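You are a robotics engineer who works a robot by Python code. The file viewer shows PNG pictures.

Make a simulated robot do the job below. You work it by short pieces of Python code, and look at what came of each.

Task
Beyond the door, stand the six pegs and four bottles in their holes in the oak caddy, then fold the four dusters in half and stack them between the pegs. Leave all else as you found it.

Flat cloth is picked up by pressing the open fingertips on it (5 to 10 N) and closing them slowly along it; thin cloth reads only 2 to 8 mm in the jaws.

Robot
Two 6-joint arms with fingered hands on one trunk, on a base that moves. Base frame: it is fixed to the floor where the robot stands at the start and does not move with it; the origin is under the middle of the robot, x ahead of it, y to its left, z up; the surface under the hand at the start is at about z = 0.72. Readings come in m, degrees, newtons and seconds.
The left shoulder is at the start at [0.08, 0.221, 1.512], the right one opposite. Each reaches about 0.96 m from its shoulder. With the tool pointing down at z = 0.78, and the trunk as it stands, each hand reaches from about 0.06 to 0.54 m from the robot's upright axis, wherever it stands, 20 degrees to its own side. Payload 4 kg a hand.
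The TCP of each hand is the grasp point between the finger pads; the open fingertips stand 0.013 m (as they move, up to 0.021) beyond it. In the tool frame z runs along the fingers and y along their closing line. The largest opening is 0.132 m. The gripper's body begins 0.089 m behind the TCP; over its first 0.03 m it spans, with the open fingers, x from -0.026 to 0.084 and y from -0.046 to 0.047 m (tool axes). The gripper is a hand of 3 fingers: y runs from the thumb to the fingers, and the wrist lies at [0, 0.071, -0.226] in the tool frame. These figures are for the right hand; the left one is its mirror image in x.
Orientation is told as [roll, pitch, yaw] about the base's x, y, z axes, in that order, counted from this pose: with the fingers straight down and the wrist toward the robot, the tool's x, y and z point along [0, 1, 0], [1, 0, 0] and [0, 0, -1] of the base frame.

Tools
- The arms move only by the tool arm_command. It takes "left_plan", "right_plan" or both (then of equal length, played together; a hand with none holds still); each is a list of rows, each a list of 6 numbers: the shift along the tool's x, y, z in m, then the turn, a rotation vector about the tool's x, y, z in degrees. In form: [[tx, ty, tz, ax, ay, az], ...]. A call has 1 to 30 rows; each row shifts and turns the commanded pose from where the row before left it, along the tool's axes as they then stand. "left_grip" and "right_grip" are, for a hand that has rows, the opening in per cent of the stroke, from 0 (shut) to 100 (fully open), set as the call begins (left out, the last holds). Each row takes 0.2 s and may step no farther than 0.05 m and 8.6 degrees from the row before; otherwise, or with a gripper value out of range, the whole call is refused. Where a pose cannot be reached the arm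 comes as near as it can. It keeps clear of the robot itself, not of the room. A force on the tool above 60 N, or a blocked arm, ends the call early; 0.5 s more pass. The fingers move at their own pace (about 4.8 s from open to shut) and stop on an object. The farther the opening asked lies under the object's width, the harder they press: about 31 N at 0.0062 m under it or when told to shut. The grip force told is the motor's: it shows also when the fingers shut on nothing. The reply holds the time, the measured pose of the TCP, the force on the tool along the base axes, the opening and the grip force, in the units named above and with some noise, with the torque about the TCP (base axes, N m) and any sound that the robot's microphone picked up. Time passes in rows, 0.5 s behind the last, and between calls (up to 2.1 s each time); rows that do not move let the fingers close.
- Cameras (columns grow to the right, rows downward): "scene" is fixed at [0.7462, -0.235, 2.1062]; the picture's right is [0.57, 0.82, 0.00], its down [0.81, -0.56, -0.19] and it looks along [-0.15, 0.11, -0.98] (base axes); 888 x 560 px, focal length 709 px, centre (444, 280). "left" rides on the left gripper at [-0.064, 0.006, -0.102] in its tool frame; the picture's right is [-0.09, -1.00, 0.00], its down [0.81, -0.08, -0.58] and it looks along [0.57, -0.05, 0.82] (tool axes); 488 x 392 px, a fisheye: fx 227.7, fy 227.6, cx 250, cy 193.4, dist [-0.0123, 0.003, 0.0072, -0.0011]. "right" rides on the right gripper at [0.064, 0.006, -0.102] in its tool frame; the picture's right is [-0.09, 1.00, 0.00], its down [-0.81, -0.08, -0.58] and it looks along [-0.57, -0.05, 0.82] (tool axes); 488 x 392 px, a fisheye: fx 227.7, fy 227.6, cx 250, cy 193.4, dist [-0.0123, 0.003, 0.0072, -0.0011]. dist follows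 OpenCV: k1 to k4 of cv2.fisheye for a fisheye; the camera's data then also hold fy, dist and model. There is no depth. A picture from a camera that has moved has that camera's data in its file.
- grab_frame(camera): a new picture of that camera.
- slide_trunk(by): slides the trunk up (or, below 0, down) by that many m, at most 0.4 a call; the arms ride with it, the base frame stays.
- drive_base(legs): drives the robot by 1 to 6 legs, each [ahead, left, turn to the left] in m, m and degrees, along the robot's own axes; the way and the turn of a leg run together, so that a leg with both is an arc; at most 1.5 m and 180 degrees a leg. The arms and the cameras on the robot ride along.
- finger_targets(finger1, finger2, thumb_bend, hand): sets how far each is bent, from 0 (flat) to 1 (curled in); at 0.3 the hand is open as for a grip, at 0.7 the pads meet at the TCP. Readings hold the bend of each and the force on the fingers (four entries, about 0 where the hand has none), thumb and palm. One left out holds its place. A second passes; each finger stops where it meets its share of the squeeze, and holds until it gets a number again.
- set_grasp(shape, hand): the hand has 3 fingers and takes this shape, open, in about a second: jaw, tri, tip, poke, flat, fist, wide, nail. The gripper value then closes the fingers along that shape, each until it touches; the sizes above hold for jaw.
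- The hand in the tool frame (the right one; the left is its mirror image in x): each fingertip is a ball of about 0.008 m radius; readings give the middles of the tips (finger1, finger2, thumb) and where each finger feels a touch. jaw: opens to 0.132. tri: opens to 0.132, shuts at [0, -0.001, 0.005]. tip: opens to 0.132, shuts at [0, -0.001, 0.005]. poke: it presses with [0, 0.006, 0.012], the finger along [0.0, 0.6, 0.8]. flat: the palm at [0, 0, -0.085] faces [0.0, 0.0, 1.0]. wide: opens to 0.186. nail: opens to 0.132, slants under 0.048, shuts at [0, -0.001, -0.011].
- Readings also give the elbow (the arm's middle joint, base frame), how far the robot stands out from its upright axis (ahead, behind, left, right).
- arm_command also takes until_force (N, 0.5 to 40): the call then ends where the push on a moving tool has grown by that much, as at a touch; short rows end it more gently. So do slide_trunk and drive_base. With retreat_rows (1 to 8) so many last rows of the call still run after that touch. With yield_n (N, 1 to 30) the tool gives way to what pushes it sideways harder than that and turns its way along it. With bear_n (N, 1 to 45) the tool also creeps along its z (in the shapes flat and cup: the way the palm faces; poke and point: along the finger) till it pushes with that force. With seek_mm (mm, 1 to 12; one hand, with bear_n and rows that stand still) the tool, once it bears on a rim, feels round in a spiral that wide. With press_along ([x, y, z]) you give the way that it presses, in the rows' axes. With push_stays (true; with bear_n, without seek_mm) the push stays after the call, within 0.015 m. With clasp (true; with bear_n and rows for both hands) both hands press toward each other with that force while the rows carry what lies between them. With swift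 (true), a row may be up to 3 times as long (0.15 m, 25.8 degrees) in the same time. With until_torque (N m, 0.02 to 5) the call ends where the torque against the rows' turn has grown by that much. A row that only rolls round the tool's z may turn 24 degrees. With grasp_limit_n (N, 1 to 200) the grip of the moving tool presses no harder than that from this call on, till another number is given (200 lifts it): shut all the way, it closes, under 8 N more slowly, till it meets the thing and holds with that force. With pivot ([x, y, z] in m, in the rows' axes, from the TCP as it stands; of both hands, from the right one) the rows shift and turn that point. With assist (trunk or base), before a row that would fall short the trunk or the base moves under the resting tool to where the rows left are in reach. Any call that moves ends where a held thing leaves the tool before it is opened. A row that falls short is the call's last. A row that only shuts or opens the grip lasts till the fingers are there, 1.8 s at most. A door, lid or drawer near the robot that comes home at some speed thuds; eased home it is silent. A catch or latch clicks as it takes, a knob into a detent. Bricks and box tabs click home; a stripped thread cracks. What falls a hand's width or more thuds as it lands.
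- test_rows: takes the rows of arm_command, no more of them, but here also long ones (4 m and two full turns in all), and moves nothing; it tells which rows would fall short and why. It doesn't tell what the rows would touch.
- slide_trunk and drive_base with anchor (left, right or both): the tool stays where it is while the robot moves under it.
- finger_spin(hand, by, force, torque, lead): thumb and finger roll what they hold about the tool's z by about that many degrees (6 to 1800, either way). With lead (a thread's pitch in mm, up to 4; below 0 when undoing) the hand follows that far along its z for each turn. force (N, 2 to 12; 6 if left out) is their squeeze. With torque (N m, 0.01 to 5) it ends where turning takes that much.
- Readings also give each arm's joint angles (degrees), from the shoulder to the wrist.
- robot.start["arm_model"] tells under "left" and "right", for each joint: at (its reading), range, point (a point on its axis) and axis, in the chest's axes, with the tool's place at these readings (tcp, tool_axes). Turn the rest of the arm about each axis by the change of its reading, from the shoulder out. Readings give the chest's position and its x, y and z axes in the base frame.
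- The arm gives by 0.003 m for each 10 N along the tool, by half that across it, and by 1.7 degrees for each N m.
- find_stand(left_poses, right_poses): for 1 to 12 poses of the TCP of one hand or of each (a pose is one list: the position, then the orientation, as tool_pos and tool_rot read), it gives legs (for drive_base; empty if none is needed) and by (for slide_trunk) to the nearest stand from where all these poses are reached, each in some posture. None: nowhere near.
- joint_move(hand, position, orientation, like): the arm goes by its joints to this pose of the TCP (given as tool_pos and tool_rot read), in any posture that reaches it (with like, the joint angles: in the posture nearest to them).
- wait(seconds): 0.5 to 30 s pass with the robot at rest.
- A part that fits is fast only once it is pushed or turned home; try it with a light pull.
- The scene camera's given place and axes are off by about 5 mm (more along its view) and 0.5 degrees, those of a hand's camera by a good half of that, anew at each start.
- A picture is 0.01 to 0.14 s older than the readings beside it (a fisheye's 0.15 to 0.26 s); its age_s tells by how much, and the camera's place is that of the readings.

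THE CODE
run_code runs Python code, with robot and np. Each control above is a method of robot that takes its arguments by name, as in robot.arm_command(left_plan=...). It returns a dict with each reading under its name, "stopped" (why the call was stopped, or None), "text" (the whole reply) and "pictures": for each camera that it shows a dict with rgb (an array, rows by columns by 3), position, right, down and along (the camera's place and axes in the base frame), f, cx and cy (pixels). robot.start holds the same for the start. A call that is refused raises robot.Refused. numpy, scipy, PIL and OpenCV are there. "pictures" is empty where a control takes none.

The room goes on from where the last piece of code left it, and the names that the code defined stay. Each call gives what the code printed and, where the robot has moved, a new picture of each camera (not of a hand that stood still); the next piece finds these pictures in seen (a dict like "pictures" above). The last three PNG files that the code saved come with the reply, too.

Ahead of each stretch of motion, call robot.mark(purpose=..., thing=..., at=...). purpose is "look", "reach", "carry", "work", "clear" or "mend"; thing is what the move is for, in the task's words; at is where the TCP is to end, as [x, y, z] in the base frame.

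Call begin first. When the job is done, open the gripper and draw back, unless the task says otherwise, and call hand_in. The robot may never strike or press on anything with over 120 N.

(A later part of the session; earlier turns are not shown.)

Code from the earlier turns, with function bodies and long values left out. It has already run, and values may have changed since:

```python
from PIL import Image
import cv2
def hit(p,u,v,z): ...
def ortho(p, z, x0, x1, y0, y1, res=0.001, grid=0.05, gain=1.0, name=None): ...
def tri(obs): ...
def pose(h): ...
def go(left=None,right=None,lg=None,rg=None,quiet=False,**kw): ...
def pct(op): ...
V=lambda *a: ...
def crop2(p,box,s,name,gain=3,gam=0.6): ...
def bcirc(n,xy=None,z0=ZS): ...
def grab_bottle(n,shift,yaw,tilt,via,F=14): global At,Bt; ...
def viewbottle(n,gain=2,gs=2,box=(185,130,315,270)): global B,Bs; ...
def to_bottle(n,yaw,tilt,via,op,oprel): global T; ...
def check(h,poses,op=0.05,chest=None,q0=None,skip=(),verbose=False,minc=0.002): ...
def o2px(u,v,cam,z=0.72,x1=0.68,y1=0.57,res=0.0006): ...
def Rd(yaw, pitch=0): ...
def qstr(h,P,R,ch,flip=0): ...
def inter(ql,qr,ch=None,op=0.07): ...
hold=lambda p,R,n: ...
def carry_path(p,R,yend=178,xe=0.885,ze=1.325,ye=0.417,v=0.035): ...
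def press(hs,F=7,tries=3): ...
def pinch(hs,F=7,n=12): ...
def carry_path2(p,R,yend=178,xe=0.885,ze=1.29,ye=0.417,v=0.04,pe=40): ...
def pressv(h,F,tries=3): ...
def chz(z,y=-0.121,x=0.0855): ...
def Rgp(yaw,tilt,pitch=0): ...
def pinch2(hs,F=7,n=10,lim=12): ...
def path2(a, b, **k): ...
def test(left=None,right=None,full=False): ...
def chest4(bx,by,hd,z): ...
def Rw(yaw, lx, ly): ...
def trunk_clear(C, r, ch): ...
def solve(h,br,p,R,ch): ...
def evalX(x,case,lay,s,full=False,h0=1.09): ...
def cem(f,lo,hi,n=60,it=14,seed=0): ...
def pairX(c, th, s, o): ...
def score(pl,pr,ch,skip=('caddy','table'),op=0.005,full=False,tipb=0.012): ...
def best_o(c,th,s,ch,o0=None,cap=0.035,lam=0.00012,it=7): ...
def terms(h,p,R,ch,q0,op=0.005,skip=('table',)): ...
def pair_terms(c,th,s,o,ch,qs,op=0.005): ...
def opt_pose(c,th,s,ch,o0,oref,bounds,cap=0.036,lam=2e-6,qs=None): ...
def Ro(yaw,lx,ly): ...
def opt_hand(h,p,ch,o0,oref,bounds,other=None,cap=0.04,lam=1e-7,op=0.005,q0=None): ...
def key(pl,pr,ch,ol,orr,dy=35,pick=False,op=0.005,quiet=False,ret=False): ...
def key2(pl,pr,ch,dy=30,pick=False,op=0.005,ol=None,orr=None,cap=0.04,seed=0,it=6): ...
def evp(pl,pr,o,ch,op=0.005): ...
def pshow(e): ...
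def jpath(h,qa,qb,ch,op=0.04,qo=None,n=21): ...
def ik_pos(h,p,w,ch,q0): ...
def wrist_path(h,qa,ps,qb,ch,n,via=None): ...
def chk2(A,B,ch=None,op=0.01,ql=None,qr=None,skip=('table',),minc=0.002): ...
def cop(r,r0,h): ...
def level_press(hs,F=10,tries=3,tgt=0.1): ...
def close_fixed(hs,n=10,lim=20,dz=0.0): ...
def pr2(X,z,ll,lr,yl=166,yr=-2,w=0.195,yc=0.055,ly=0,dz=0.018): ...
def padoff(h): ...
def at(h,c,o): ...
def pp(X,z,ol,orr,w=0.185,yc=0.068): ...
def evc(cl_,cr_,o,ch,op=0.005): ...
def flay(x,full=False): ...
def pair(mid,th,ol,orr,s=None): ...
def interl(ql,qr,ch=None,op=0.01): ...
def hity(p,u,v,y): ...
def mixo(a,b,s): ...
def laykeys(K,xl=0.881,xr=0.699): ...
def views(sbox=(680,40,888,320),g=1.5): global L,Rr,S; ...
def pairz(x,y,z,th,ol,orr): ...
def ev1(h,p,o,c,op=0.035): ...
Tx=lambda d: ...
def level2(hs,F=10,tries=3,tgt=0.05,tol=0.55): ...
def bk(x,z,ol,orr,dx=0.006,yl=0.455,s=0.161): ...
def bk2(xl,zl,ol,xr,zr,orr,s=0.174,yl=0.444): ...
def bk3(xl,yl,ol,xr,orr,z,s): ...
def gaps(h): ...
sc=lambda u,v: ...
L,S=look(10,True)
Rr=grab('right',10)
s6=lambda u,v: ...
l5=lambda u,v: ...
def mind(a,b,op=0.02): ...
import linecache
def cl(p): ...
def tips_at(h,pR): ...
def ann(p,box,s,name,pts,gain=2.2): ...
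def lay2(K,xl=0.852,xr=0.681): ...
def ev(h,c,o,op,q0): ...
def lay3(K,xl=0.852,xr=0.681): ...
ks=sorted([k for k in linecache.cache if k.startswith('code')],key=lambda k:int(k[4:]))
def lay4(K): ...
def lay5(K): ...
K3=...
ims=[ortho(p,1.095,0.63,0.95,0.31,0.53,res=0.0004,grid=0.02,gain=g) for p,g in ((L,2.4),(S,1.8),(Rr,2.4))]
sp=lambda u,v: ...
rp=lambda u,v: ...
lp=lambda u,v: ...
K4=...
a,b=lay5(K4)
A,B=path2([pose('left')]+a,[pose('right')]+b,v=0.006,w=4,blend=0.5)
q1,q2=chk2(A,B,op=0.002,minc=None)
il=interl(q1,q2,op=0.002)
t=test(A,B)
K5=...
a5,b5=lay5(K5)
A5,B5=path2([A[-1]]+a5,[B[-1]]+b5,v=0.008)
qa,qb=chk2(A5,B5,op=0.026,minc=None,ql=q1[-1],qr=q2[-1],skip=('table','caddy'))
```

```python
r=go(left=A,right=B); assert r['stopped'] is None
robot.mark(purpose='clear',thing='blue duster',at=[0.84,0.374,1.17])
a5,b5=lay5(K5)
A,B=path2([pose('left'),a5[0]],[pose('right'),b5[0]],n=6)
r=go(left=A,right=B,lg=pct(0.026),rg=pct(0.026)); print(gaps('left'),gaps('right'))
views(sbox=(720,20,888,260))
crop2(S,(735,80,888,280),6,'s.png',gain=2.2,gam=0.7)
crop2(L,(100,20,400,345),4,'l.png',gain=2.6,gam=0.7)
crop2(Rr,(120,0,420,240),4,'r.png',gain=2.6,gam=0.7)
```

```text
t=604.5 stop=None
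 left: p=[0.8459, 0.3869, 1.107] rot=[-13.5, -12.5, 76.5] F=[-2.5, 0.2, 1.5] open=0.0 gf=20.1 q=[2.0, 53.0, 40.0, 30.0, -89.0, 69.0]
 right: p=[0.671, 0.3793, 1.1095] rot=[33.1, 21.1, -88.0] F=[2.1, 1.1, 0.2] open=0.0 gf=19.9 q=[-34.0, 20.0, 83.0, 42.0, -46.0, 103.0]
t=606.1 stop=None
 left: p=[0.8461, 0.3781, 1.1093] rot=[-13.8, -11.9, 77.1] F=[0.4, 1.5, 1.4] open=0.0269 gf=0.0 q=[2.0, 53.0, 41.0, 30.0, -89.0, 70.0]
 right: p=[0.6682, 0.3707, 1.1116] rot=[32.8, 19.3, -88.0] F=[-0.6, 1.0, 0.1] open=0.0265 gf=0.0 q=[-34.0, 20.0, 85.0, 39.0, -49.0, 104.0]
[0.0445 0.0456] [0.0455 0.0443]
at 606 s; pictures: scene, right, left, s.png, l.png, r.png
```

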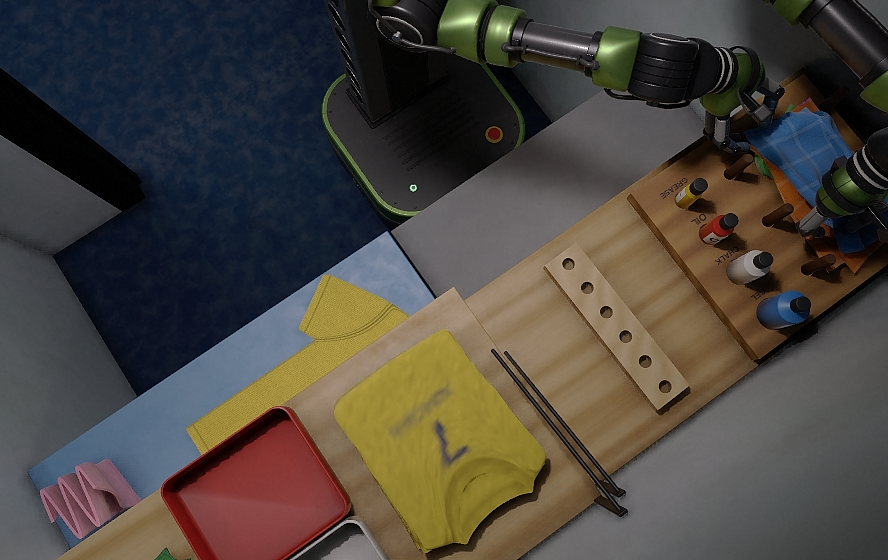

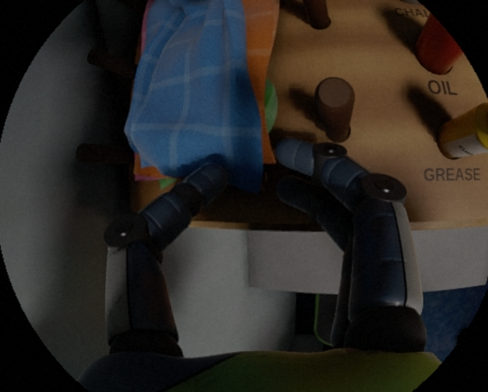

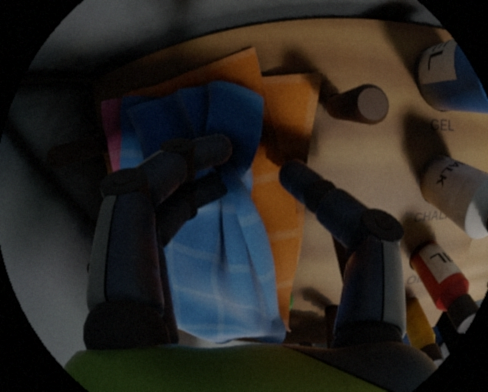

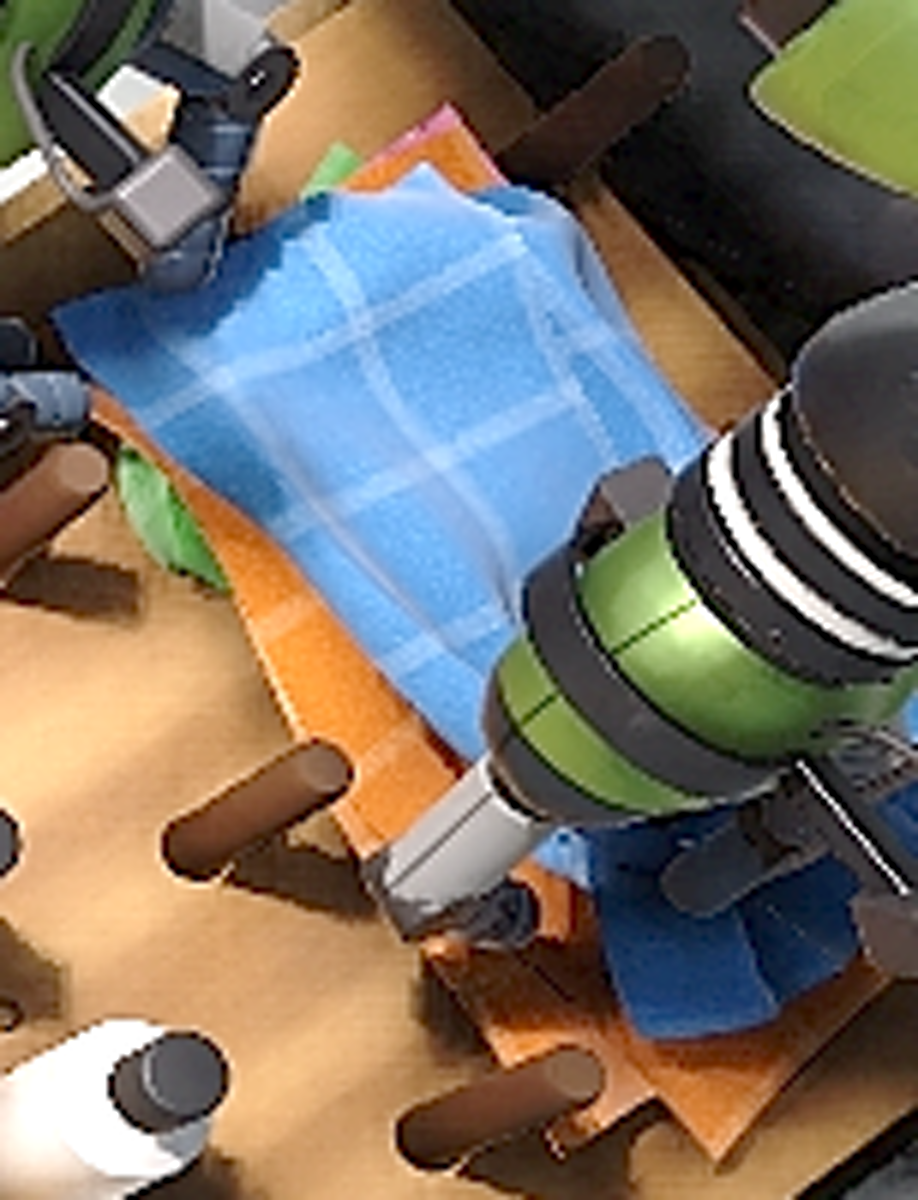

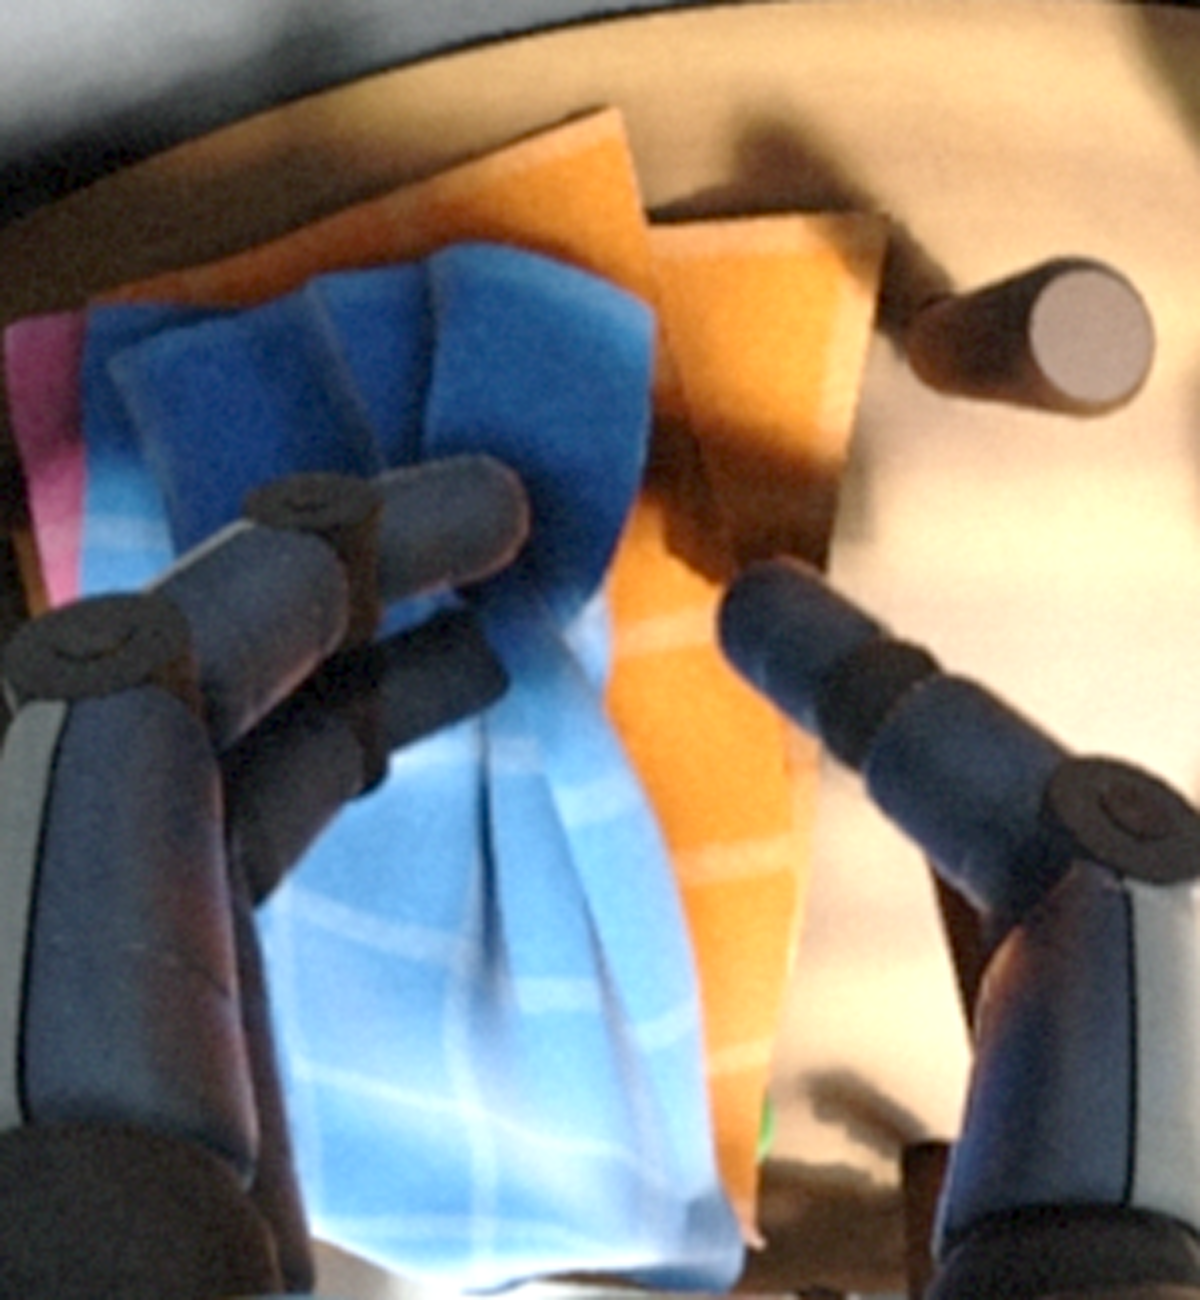

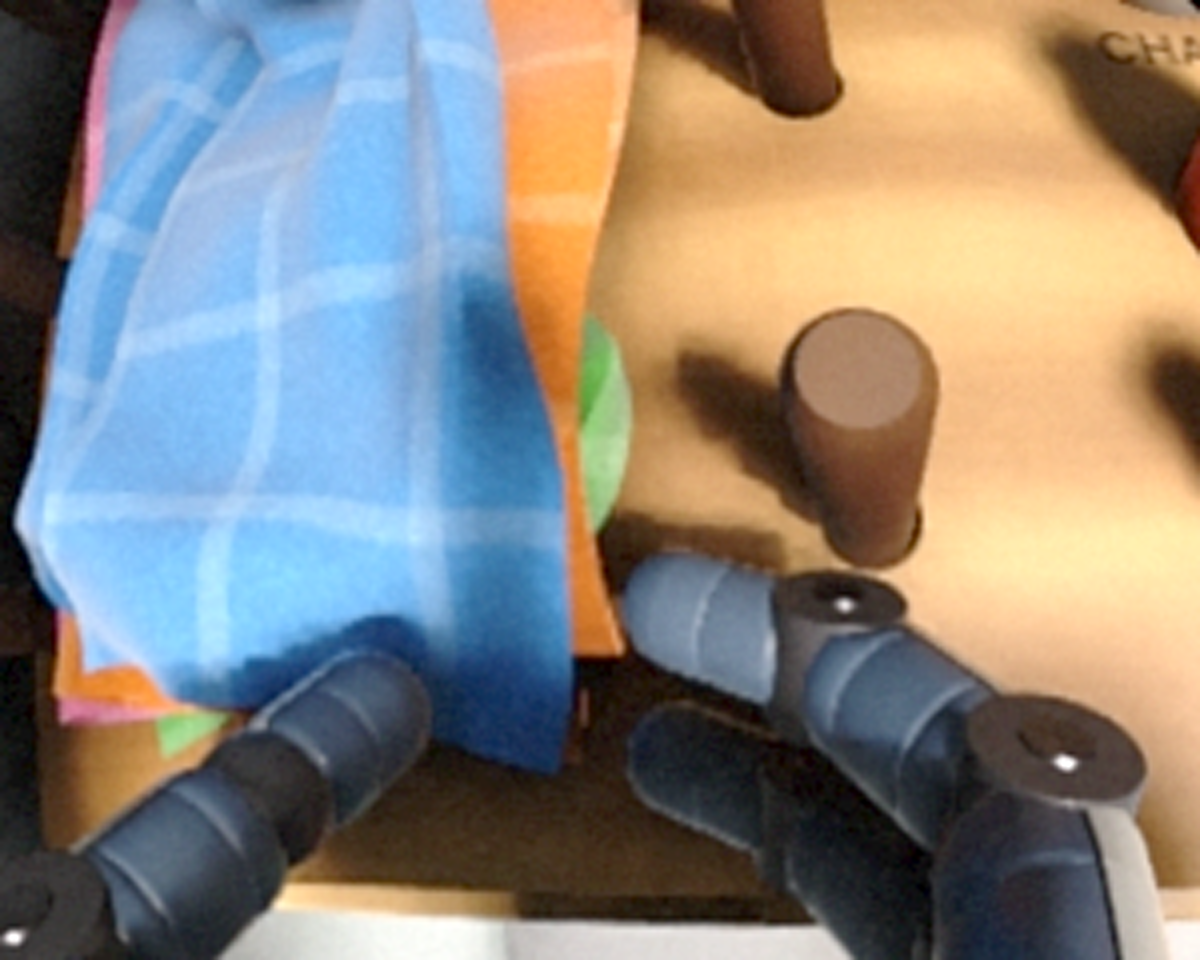

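```python
K5=[((0.845,0.372,1.122),(77,16,6),(0.669,0.371,1.128),(-94,34,19)),((0.84,0.378,1.17),(80,18,4),(0.655,0.36,1.172),(-94,33,24)),((0.825,0.395,1.215),(86,22,2),(0.635,0.35,1.21),(-88,30,28))]
a5,b5=lay5(K5); A,B=path2([pose('left')]+a5,[pose('right')]+b5,v=0.014)
q1,q2=chk2(A,B,op=0.027,minc=0.004,skip=('table','caddy')); il=interl(q1,q2,op=0.027); print(min(il)); t=test(A,B)
assert 'every row' in t and min(il)[0]>0.012
r=go(left=A,right=B)
views(sbox=(720,20,888,260))
crop2(S,(735,80,888,280),6,'s.png',gain=2.0,gam=0.7)
ims=[ortho(p,1.095,0.63,0.95,0.31,0.53,res=0.0004,grid=0.02,gain=g) for p,g in ((L,2.0),(S,1.8),(Rr,2.0))]
Image.fromarray(np.hstack(ims)).save('o.png')
crop2(L,(130,60,350,320),5,'l.png',gain=2.2,gam=0.7)
print(L['position'],Rr['position'])
```

```text
left: n=10 ik_err=0.0000 jmargin=16 maxjstep=4 clear=(0.018, 'hR1', 19, 0) qend=[  6.  45.  72.  40. -99.  85.]
right: n=10 ik_err=0.0001 jmargin=44 maxjstep=3 clear=(0.012, 'hR0', 5, 0) qend=[-29.  18. 103.  48. -64. 107.]
between arms 0.022
  trunk [np.float64(0.327), np.float64(0.146)] j6 -99.0 -64.0 j7 85.0 107.0 j4 40.0 86.0
(0.022, 48, 25)
every row is in reach
left fingertips at the last pose, as now bent (base frame): [[0.837, 0.416, 1.22], [0.815, 0.418, 1.21], [0.824, 0.374, 1.214]]
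right fingertips at the last pose, as now bent (base frame): [[0.65, 0.33, 1.205], [0.628, 0.333, 1.194], [0.631, 0.37, 1.219]]
t=608.7 stop=None
 left: p=[0.8228, 0.3956, 1.2183] rot=[-21.5, -3.2, 86.8] F=[0.7, -0.1, 1.0] open=0.0269 gf=0.1 q=[6.0, 44.0, 72.0, 40.0, -100.0, 86.0]
 right: p=[0.6327, 0.3477, 1.2134] rot=[33.5, 25.1, -80.3] F=[-0.8, 1.1, 0.5] open=0.0265 gf=0.1 q=[-30.0, 18.0, 103.0, 47.0, -64.0, 107.0]
[0.84145798 0.39564916 1.33646864] [0.6402 0.2932 1.3199]
at 609 s; pictures: scene, right, left, s.png, o.png, l.png
```

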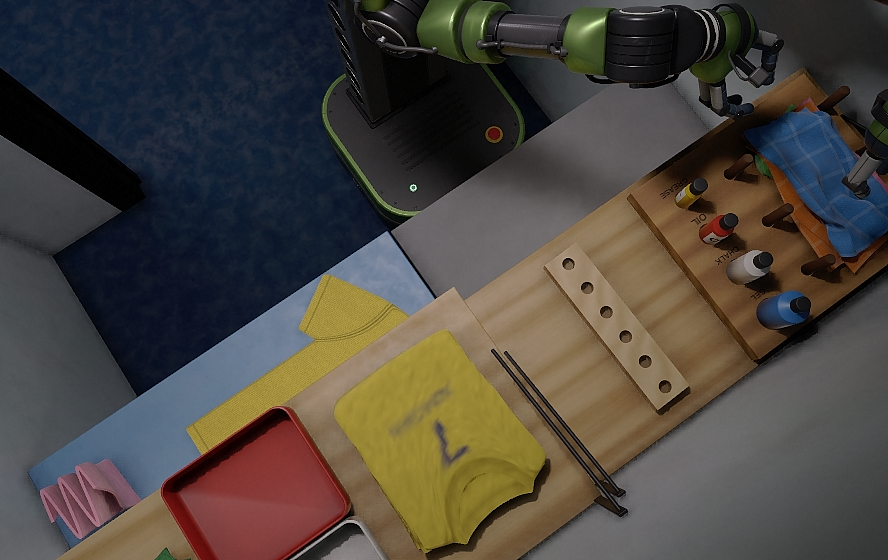

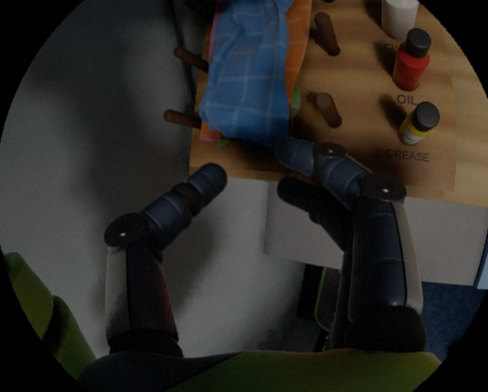

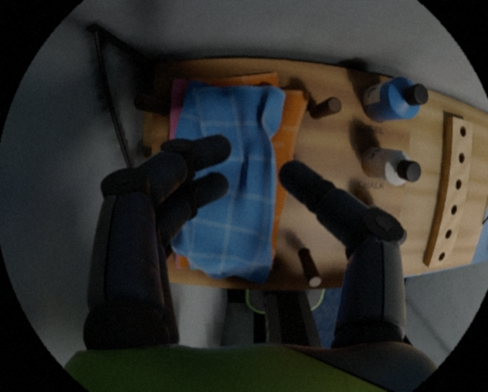

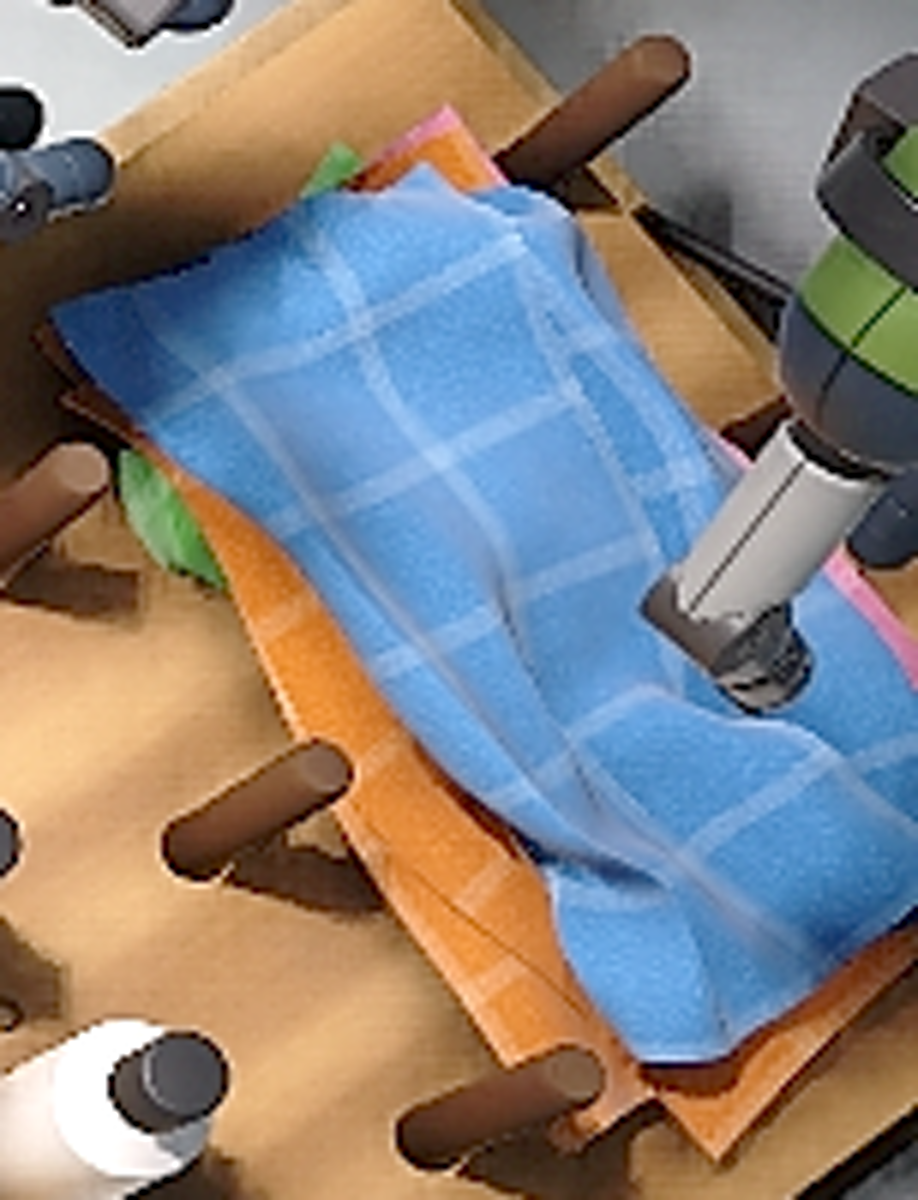

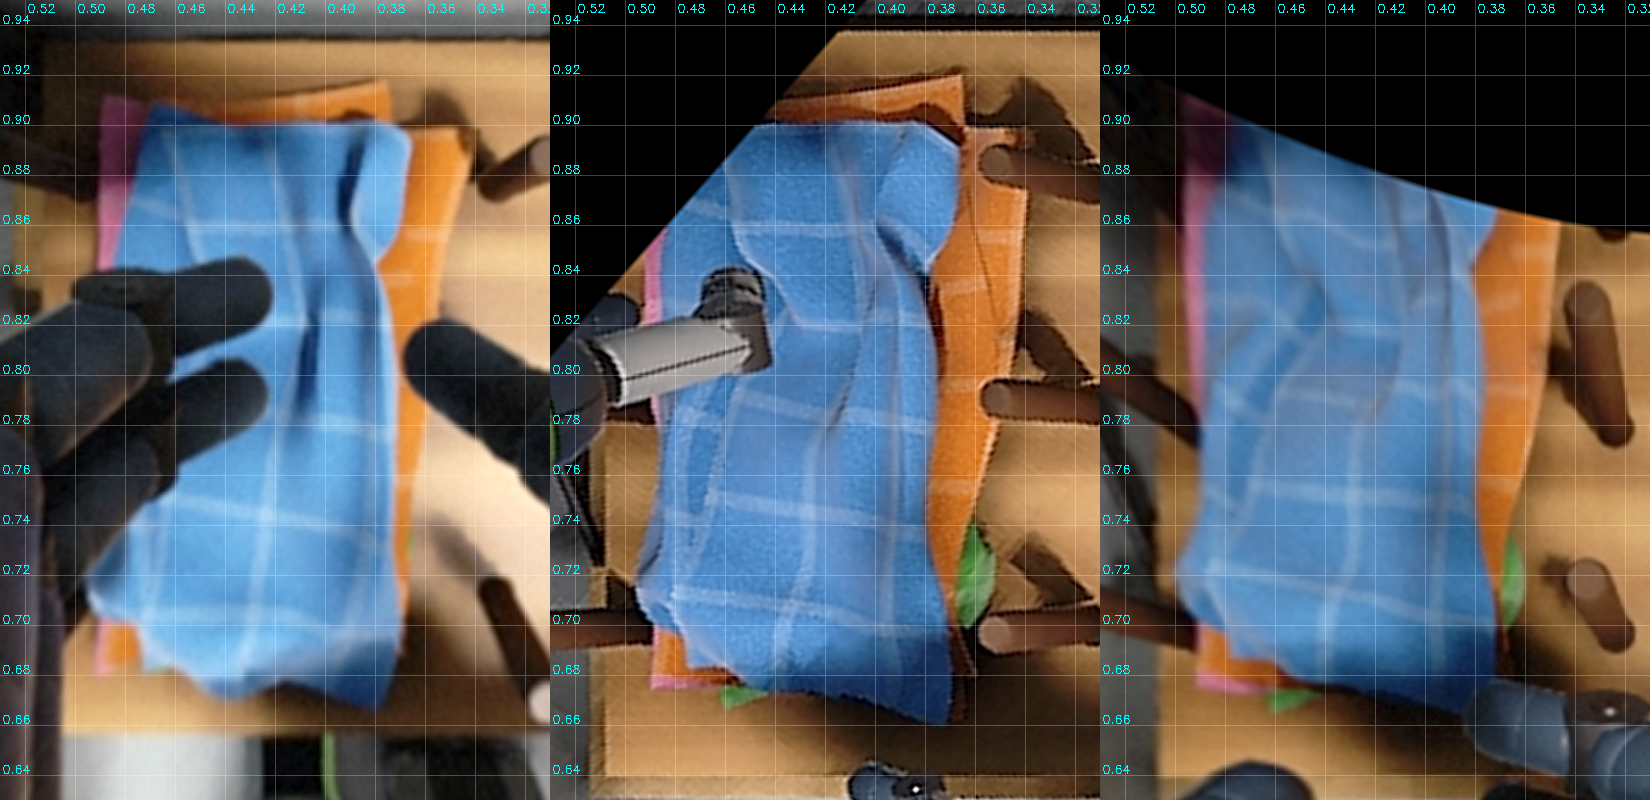

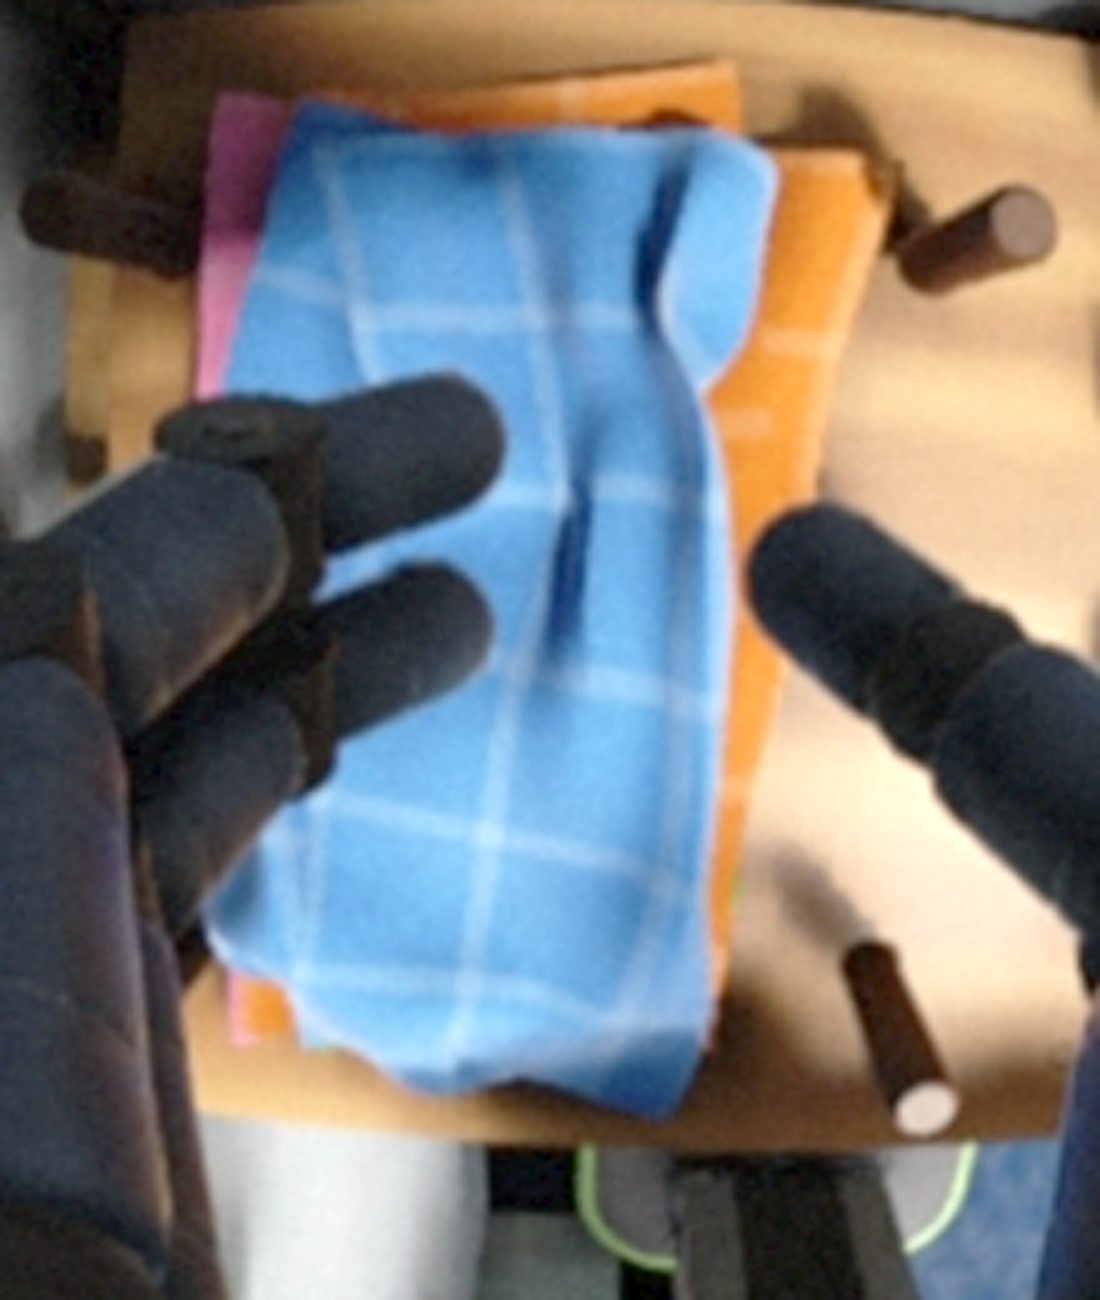

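```python
sp=lambda u,v:(S,735+(u+.5)/6-.5,80+(v+.5)/6-.5); lp=lambda u,v:(L,130+(u+.5)/5-.5,60+(v+.5)/5-.5)
for n,o_ in [('top near corner',[sp(425,165),lp(302,1042)]),('near fold',[sp(52,312),lp(668,1118)]),('hem c1',[sp(515,243),lp(303,975)]),('hem c2',[sp(578,398),lp(318,800)]),('hem c5',[sp(828,758),lp(357,322)]),('far fold',[sp(640,1058),lp(775,160)]),('tube',[sp(660,893),lp(662,305)]),('1st c1',[sp(362,322),lp(465,980)]),('1st c2',[sp(435,460),lp(490,835)]),('2nd c3',[sp(425,645),lp(678,700)])]:
    X,e_=tri(o_); print(n,X.round(3),e_)
print('far corners',hit(*lp(320,150),1.09).round(3),hit(*lp(303,102),1.087).round(3))
out=[(303,102),(400,128),(700,128),(775,160),(750,330),(705,390),(730,550),(712,900),(700,1060),(668,1118),(520,1080),(440,1095),(302,1042),(285,985),(205,925),(222,390)]
P=np.array([hit(*lp(*p_),1.10)[:2] for p_ in out]); print('area',cv2.contourArea((P*1000).astype(np.float32))/1e6,cv2.contourArea(cv2.convexHull((P*1000).astype(np.float32)))/1e6,'flat',0.24**2,P.min(0).round(3),P.max(0).round(3))
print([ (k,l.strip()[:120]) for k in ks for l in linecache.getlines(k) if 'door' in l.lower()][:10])
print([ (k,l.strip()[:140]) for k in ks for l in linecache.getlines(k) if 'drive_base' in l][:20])
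S_=0.18
KB=[(V(0.675,0.385,1.245),-51,(135,20,7),(-69,19,27)),(V(0.585,0.365,1.24),-17,(163,17,13),(-41,48,16)),(V(0.50,0.345,1.20),-3,(168,24,10),(-18,45,19))]
WL=[pose('left')]+[pair(*k,s=s_)[0] for k,s_ in zip(KB,(0.2,0.22,0.24))]; WR=[pose('right')]+[pair(*k,s=s_)[1] for k,s_ in zip(KB,(0.2,0.22,0.24))]
A,B=path2(WL,WR,v=0.03,w=6.5,blend=0.8)
q1,q2=chk2(A,B,op=0.08,minc=None); print(interl(q1,q2,op=0.08)); t=test(A,B)
```

```text
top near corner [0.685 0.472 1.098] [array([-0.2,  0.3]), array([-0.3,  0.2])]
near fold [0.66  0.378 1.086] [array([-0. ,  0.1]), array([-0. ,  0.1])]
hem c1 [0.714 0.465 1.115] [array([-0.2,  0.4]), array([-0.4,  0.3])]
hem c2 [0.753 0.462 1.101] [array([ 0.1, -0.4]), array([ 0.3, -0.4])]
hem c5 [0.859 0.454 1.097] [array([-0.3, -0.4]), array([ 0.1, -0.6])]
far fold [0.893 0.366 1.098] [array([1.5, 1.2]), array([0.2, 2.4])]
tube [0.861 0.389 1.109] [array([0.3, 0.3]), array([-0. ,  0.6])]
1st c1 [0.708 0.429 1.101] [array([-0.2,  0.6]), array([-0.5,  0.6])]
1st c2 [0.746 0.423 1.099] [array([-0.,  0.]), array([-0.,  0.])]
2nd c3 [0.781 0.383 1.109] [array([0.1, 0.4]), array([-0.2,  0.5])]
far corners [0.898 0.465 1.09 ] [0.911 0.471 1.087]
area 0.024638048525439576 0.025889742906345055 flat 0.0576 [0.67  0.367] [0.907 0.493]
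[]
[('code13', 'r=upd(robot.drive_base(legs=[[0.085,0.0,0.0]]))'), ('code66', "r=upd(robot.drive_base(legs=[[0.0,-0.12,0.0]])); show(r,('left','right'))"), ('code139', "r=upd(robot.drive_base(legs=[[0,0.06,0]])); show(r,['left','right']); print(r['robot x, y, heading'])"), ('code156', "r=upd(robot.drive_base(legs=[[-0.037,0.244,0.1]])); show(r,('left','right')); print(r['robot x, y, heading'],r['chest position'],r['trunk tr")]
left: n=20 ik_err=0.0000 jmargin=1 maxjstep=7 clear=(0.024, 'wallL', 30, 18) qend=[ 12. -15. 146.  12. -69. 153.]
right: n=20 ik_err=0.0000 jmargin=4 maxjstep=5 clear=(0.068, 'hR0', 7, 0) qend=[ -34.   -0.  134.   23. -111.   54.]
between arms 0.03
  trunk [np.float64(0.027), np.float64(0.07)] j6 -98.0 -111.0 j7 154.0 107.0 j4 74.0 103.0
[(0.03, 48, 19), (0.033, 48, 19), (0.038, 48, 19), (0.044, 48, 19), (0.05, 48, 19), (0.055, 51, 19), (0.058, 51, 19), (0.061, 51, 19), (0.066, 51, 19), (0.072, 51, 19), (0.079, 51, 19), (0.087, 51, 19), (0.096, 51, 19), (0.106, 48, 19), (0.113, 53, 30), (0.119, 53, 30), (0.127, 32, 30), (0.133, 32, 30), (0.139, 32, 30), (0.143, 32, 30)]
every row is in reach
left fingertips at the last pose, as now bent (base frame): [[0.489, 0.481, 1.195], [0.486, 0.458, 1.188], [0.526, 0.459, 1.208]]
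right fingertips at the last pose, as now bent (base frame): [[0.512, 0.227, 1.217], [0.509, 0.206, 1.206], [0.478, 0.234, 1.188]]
at 609 s; pictures: scene
```

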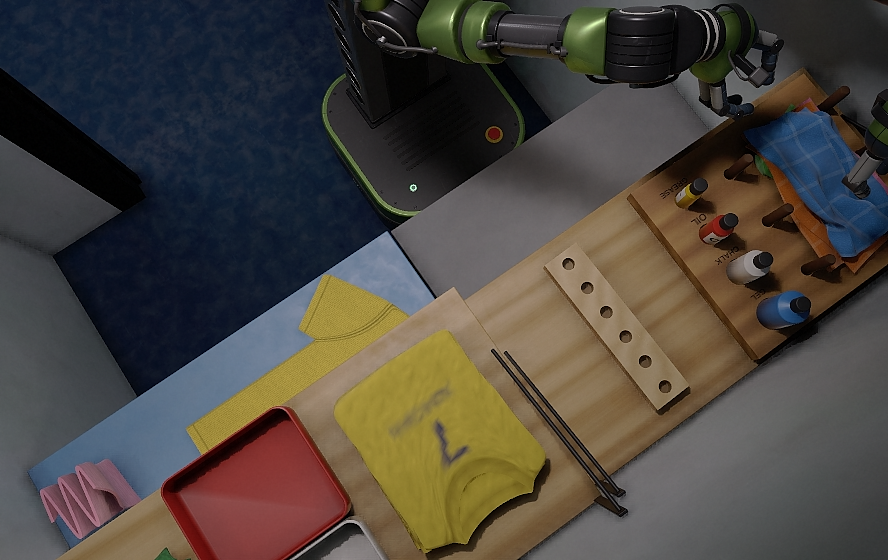

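```python
for (cl_e,ol_e,cr_e,or_e) in [((0.56,0.40,1.225),(100,30,4),(0.53,0.12,1.22),(-75,32,14)),((0.55,0.39,1.21),(110,32,5),(0.52,0.10,1.21),(-65,32,12)),((0.56,0.39,1.22),(95,36,3),(0.53,0.10,1.22),(-80,36,12))]:
    A,B=path2([pose('left'),at('left',V(0.70,0.398,1.24),tuple((np.array(ol_e)+[86,22,2])/2)),at('left',V(*cl_e),ol_e)],[pose('right'),at('right',V(0.575,0.235,1.235),tuple((np.array(or_e)+[-88,30,28])/2)),at('right',V(*cr_e),or_e)],v=0.03,w=6,blend=1.0)
    q1,q2=chk2(A,B,op=0.10,minc=None); print(min(interl(q1,q2,op=0.10))); t=test(A,B); print()
```

```text
left: n=11 ik_err=0.0000 jmargin=8 maxjstep=9 clear=(0.043, 'wallL', 34, 1) qend=[  11.    3.  137.   43. -105.  103.]
right: n=11 ik_err=0.0000 jmargin=11 maxjstep=5 clear=(0.062, 'yellowcap', 7, 0) qend=[  -8.    0.  136.   50. -101.   96.]
between arms 0.03
  trunk [np.float64(0.113), np.float64(0.086)] j6 -107.0 -101.0 j7 103.0 107.0 j4 76.0 105.0
(0.03, 48, 19)
every row is in reach
left fingertips at the last pose, as now bent (base frame): [[0.567, 0.423, 1.23], [0.547, 0.419, 1.217], [0.564, 0.378, 1.226]]
right fingertips at the last pose, as now bent (base frame): [[0.547, 0.101, 1.223], [0.527, 0.098, 1.21], [0.524, 0.141, 1.222]]

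left: n=11 ik_err=0.0000 jmargin=7 maxjstep=10 clear=(0.043, 'wallL', 34, 0) qend=[  8.  -4. 140.  39. -93. 107.]
right: n=11 ik_err=0.0000 jmargin=6 maxjstep=5 clear=(0.062, 'yellowcap', 7, 0) qend=[  -7.   -0.  137.   49. -109.   87.]
between arms 0.031
  trunk [np.float64(0.072), np.float64(0.085)] j6 -103.0 -109.0 j7 107.0 107.0 j4 77.0 105.0
(0.031, 48, 19)
every row is in reach
left fingertips at the last pose, as now bent (base frame): [[0.553, 0.414, 1.214], [0.535, 0.406, 1.2], [0.557, 0.369, 1.212]]
right fingertips at the last pose, as now bent (base frame): [[0.539, 0.085, 1.215], [0.521, 0.077, 1.203], [0.511, 0.12, 1.209]]

left: n=11 ik_err=0.0000 jmargin=9 maxjstep=9 clear=(0.042, 'wallL', 34, 1) qend=[  10.   -1.  138.   44. -101.   95.]
right: n=11 ik_err=0.0000 jmargin=8 maxjstep=5 clear=(0.062, 'yellowcap', 7, 0) qend=[ -6.  -4. 139.  48. -96.  95.]
between arms 0.031
  trunk [np.float64(0.089), np.float64(0.07)] j6 -106.0 -96.0 j7 96.0 108.0 j4 76.0 106.0
(0.031, 48, 19)
every row is in reach
left fingertips at the last pose, as now bent (base frame): [[0.568, 0.412, 1.227], [0.55, 0.41, 1.212], [0.562, 0.368, 1.22]]
right fingertips at the last pose, as now bent (base frame): [[0.546, 0.08, 1.223], [0.526, 0.078, 1.209], [0.526, 0.121, 1.222]]
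at 609 s; pictures: scene
```

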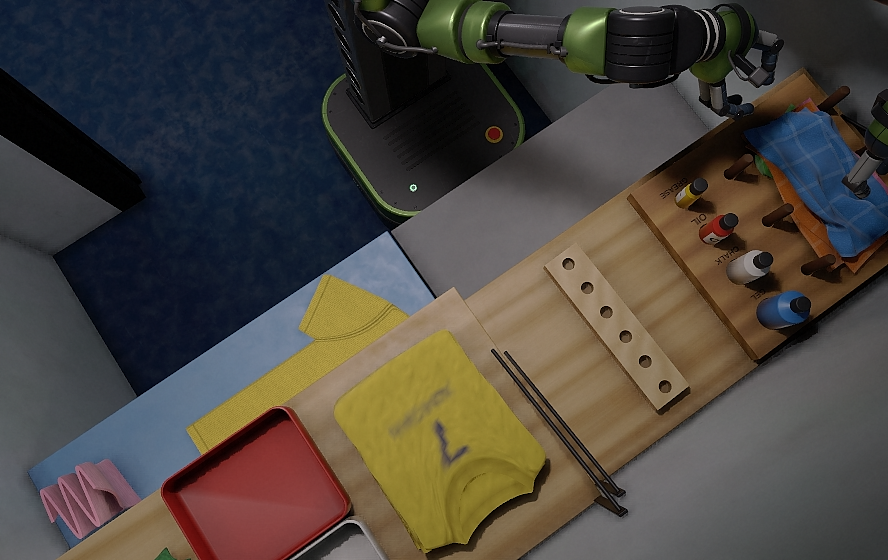

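```python
cl_e,ol_e,cr_e,or_e=(0.555,0.40,1.215),(100,30,4),(0.53,0.12,1.215),(-75,32,14)
A,B=path2([pose('left'),at('left',V(0.70,0.398,1.24),tuple((np.array(ol_e)+[86,22,2])/2)),at('left',V(*cl_e),ol_e)],[pose('right'),at('right',V(0.575,0.235,1.235),tuple((np.array(or_e)+[-88,30,28])/2)),at('right',V(*cr_e),or_e)],v=0.02,w=5,blend=1.0)
q1,q2=chk2(A,B,op=0.132,minc=0.02); t=test(A,B); assert 'every row' in t
robot.mark(purpose='clear',thing='dusters in the oak caddy',at=[0.555,0.40,1.22])
r=go(left=A,right=B,lg=100,rg=100)
views(sbox=(660,60,888,340))
crop2(S,(650,60,888,350),4,'s.png',gain=1.7,gam=0.8)
crop2(S,(0,0,888,560),2,'r.png',gain=1.5,gam=0.8)
```

```text
left: n=15 ik_err=0.0000 jmargin=8 maxjstep=7 clear=(0.043, 'wallL', 34, 2) qend=[  11.    1.  137.   43. -104.  102.]
right: n=15 ik_err=0.0000 jmargin=11 maxjstep=4 clear=(0.049, 'yellowcap', 7, 0) qend=[  -8.   -1.  136.   50. -100.   95.]
between arms 0.024
  trunk [np.float64(0.102), np.float64(0.083)] j6 -107.0 -100.0 j7 102.0 107.0 j4 75.0 105.0
every row is in reach
left fingertips at the last pose, as now bent (base frame): [[0.562, 0.423, 1.22], [0.542, 0.419, 1.207], [0.558, 0.378, 1.216]]
right fingertips at the last pose, as now bent (base frame): [[0.547, 0.101, 1.218], [0.527, 0.098, 1.205], [0.524, 0.141, 1.217]]
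t=613.0 stop=None
 left: p=[0.5525, 0.3994, 1.2189] rot=[-30.2, 1.3, 99.8] F=[1.5, 0.3, 1.2] open=0.1314 gf=0.1 q=[11.0, 1.0, 137.0, 43.0, -104.0, 102.0]
 right: p=[0.5279, 0.1192, 1.2176] rot=[34.6, 5.3, -73.4] F=[-0.7, 0.9, 0.3] open=0.1299 gf=0.0 q=[-9.0, -1.0, 136.0, 50.0, -100.0, 95.0]
at 613 s; pictures: scene, right, left, l.png, s.png, r.png
```

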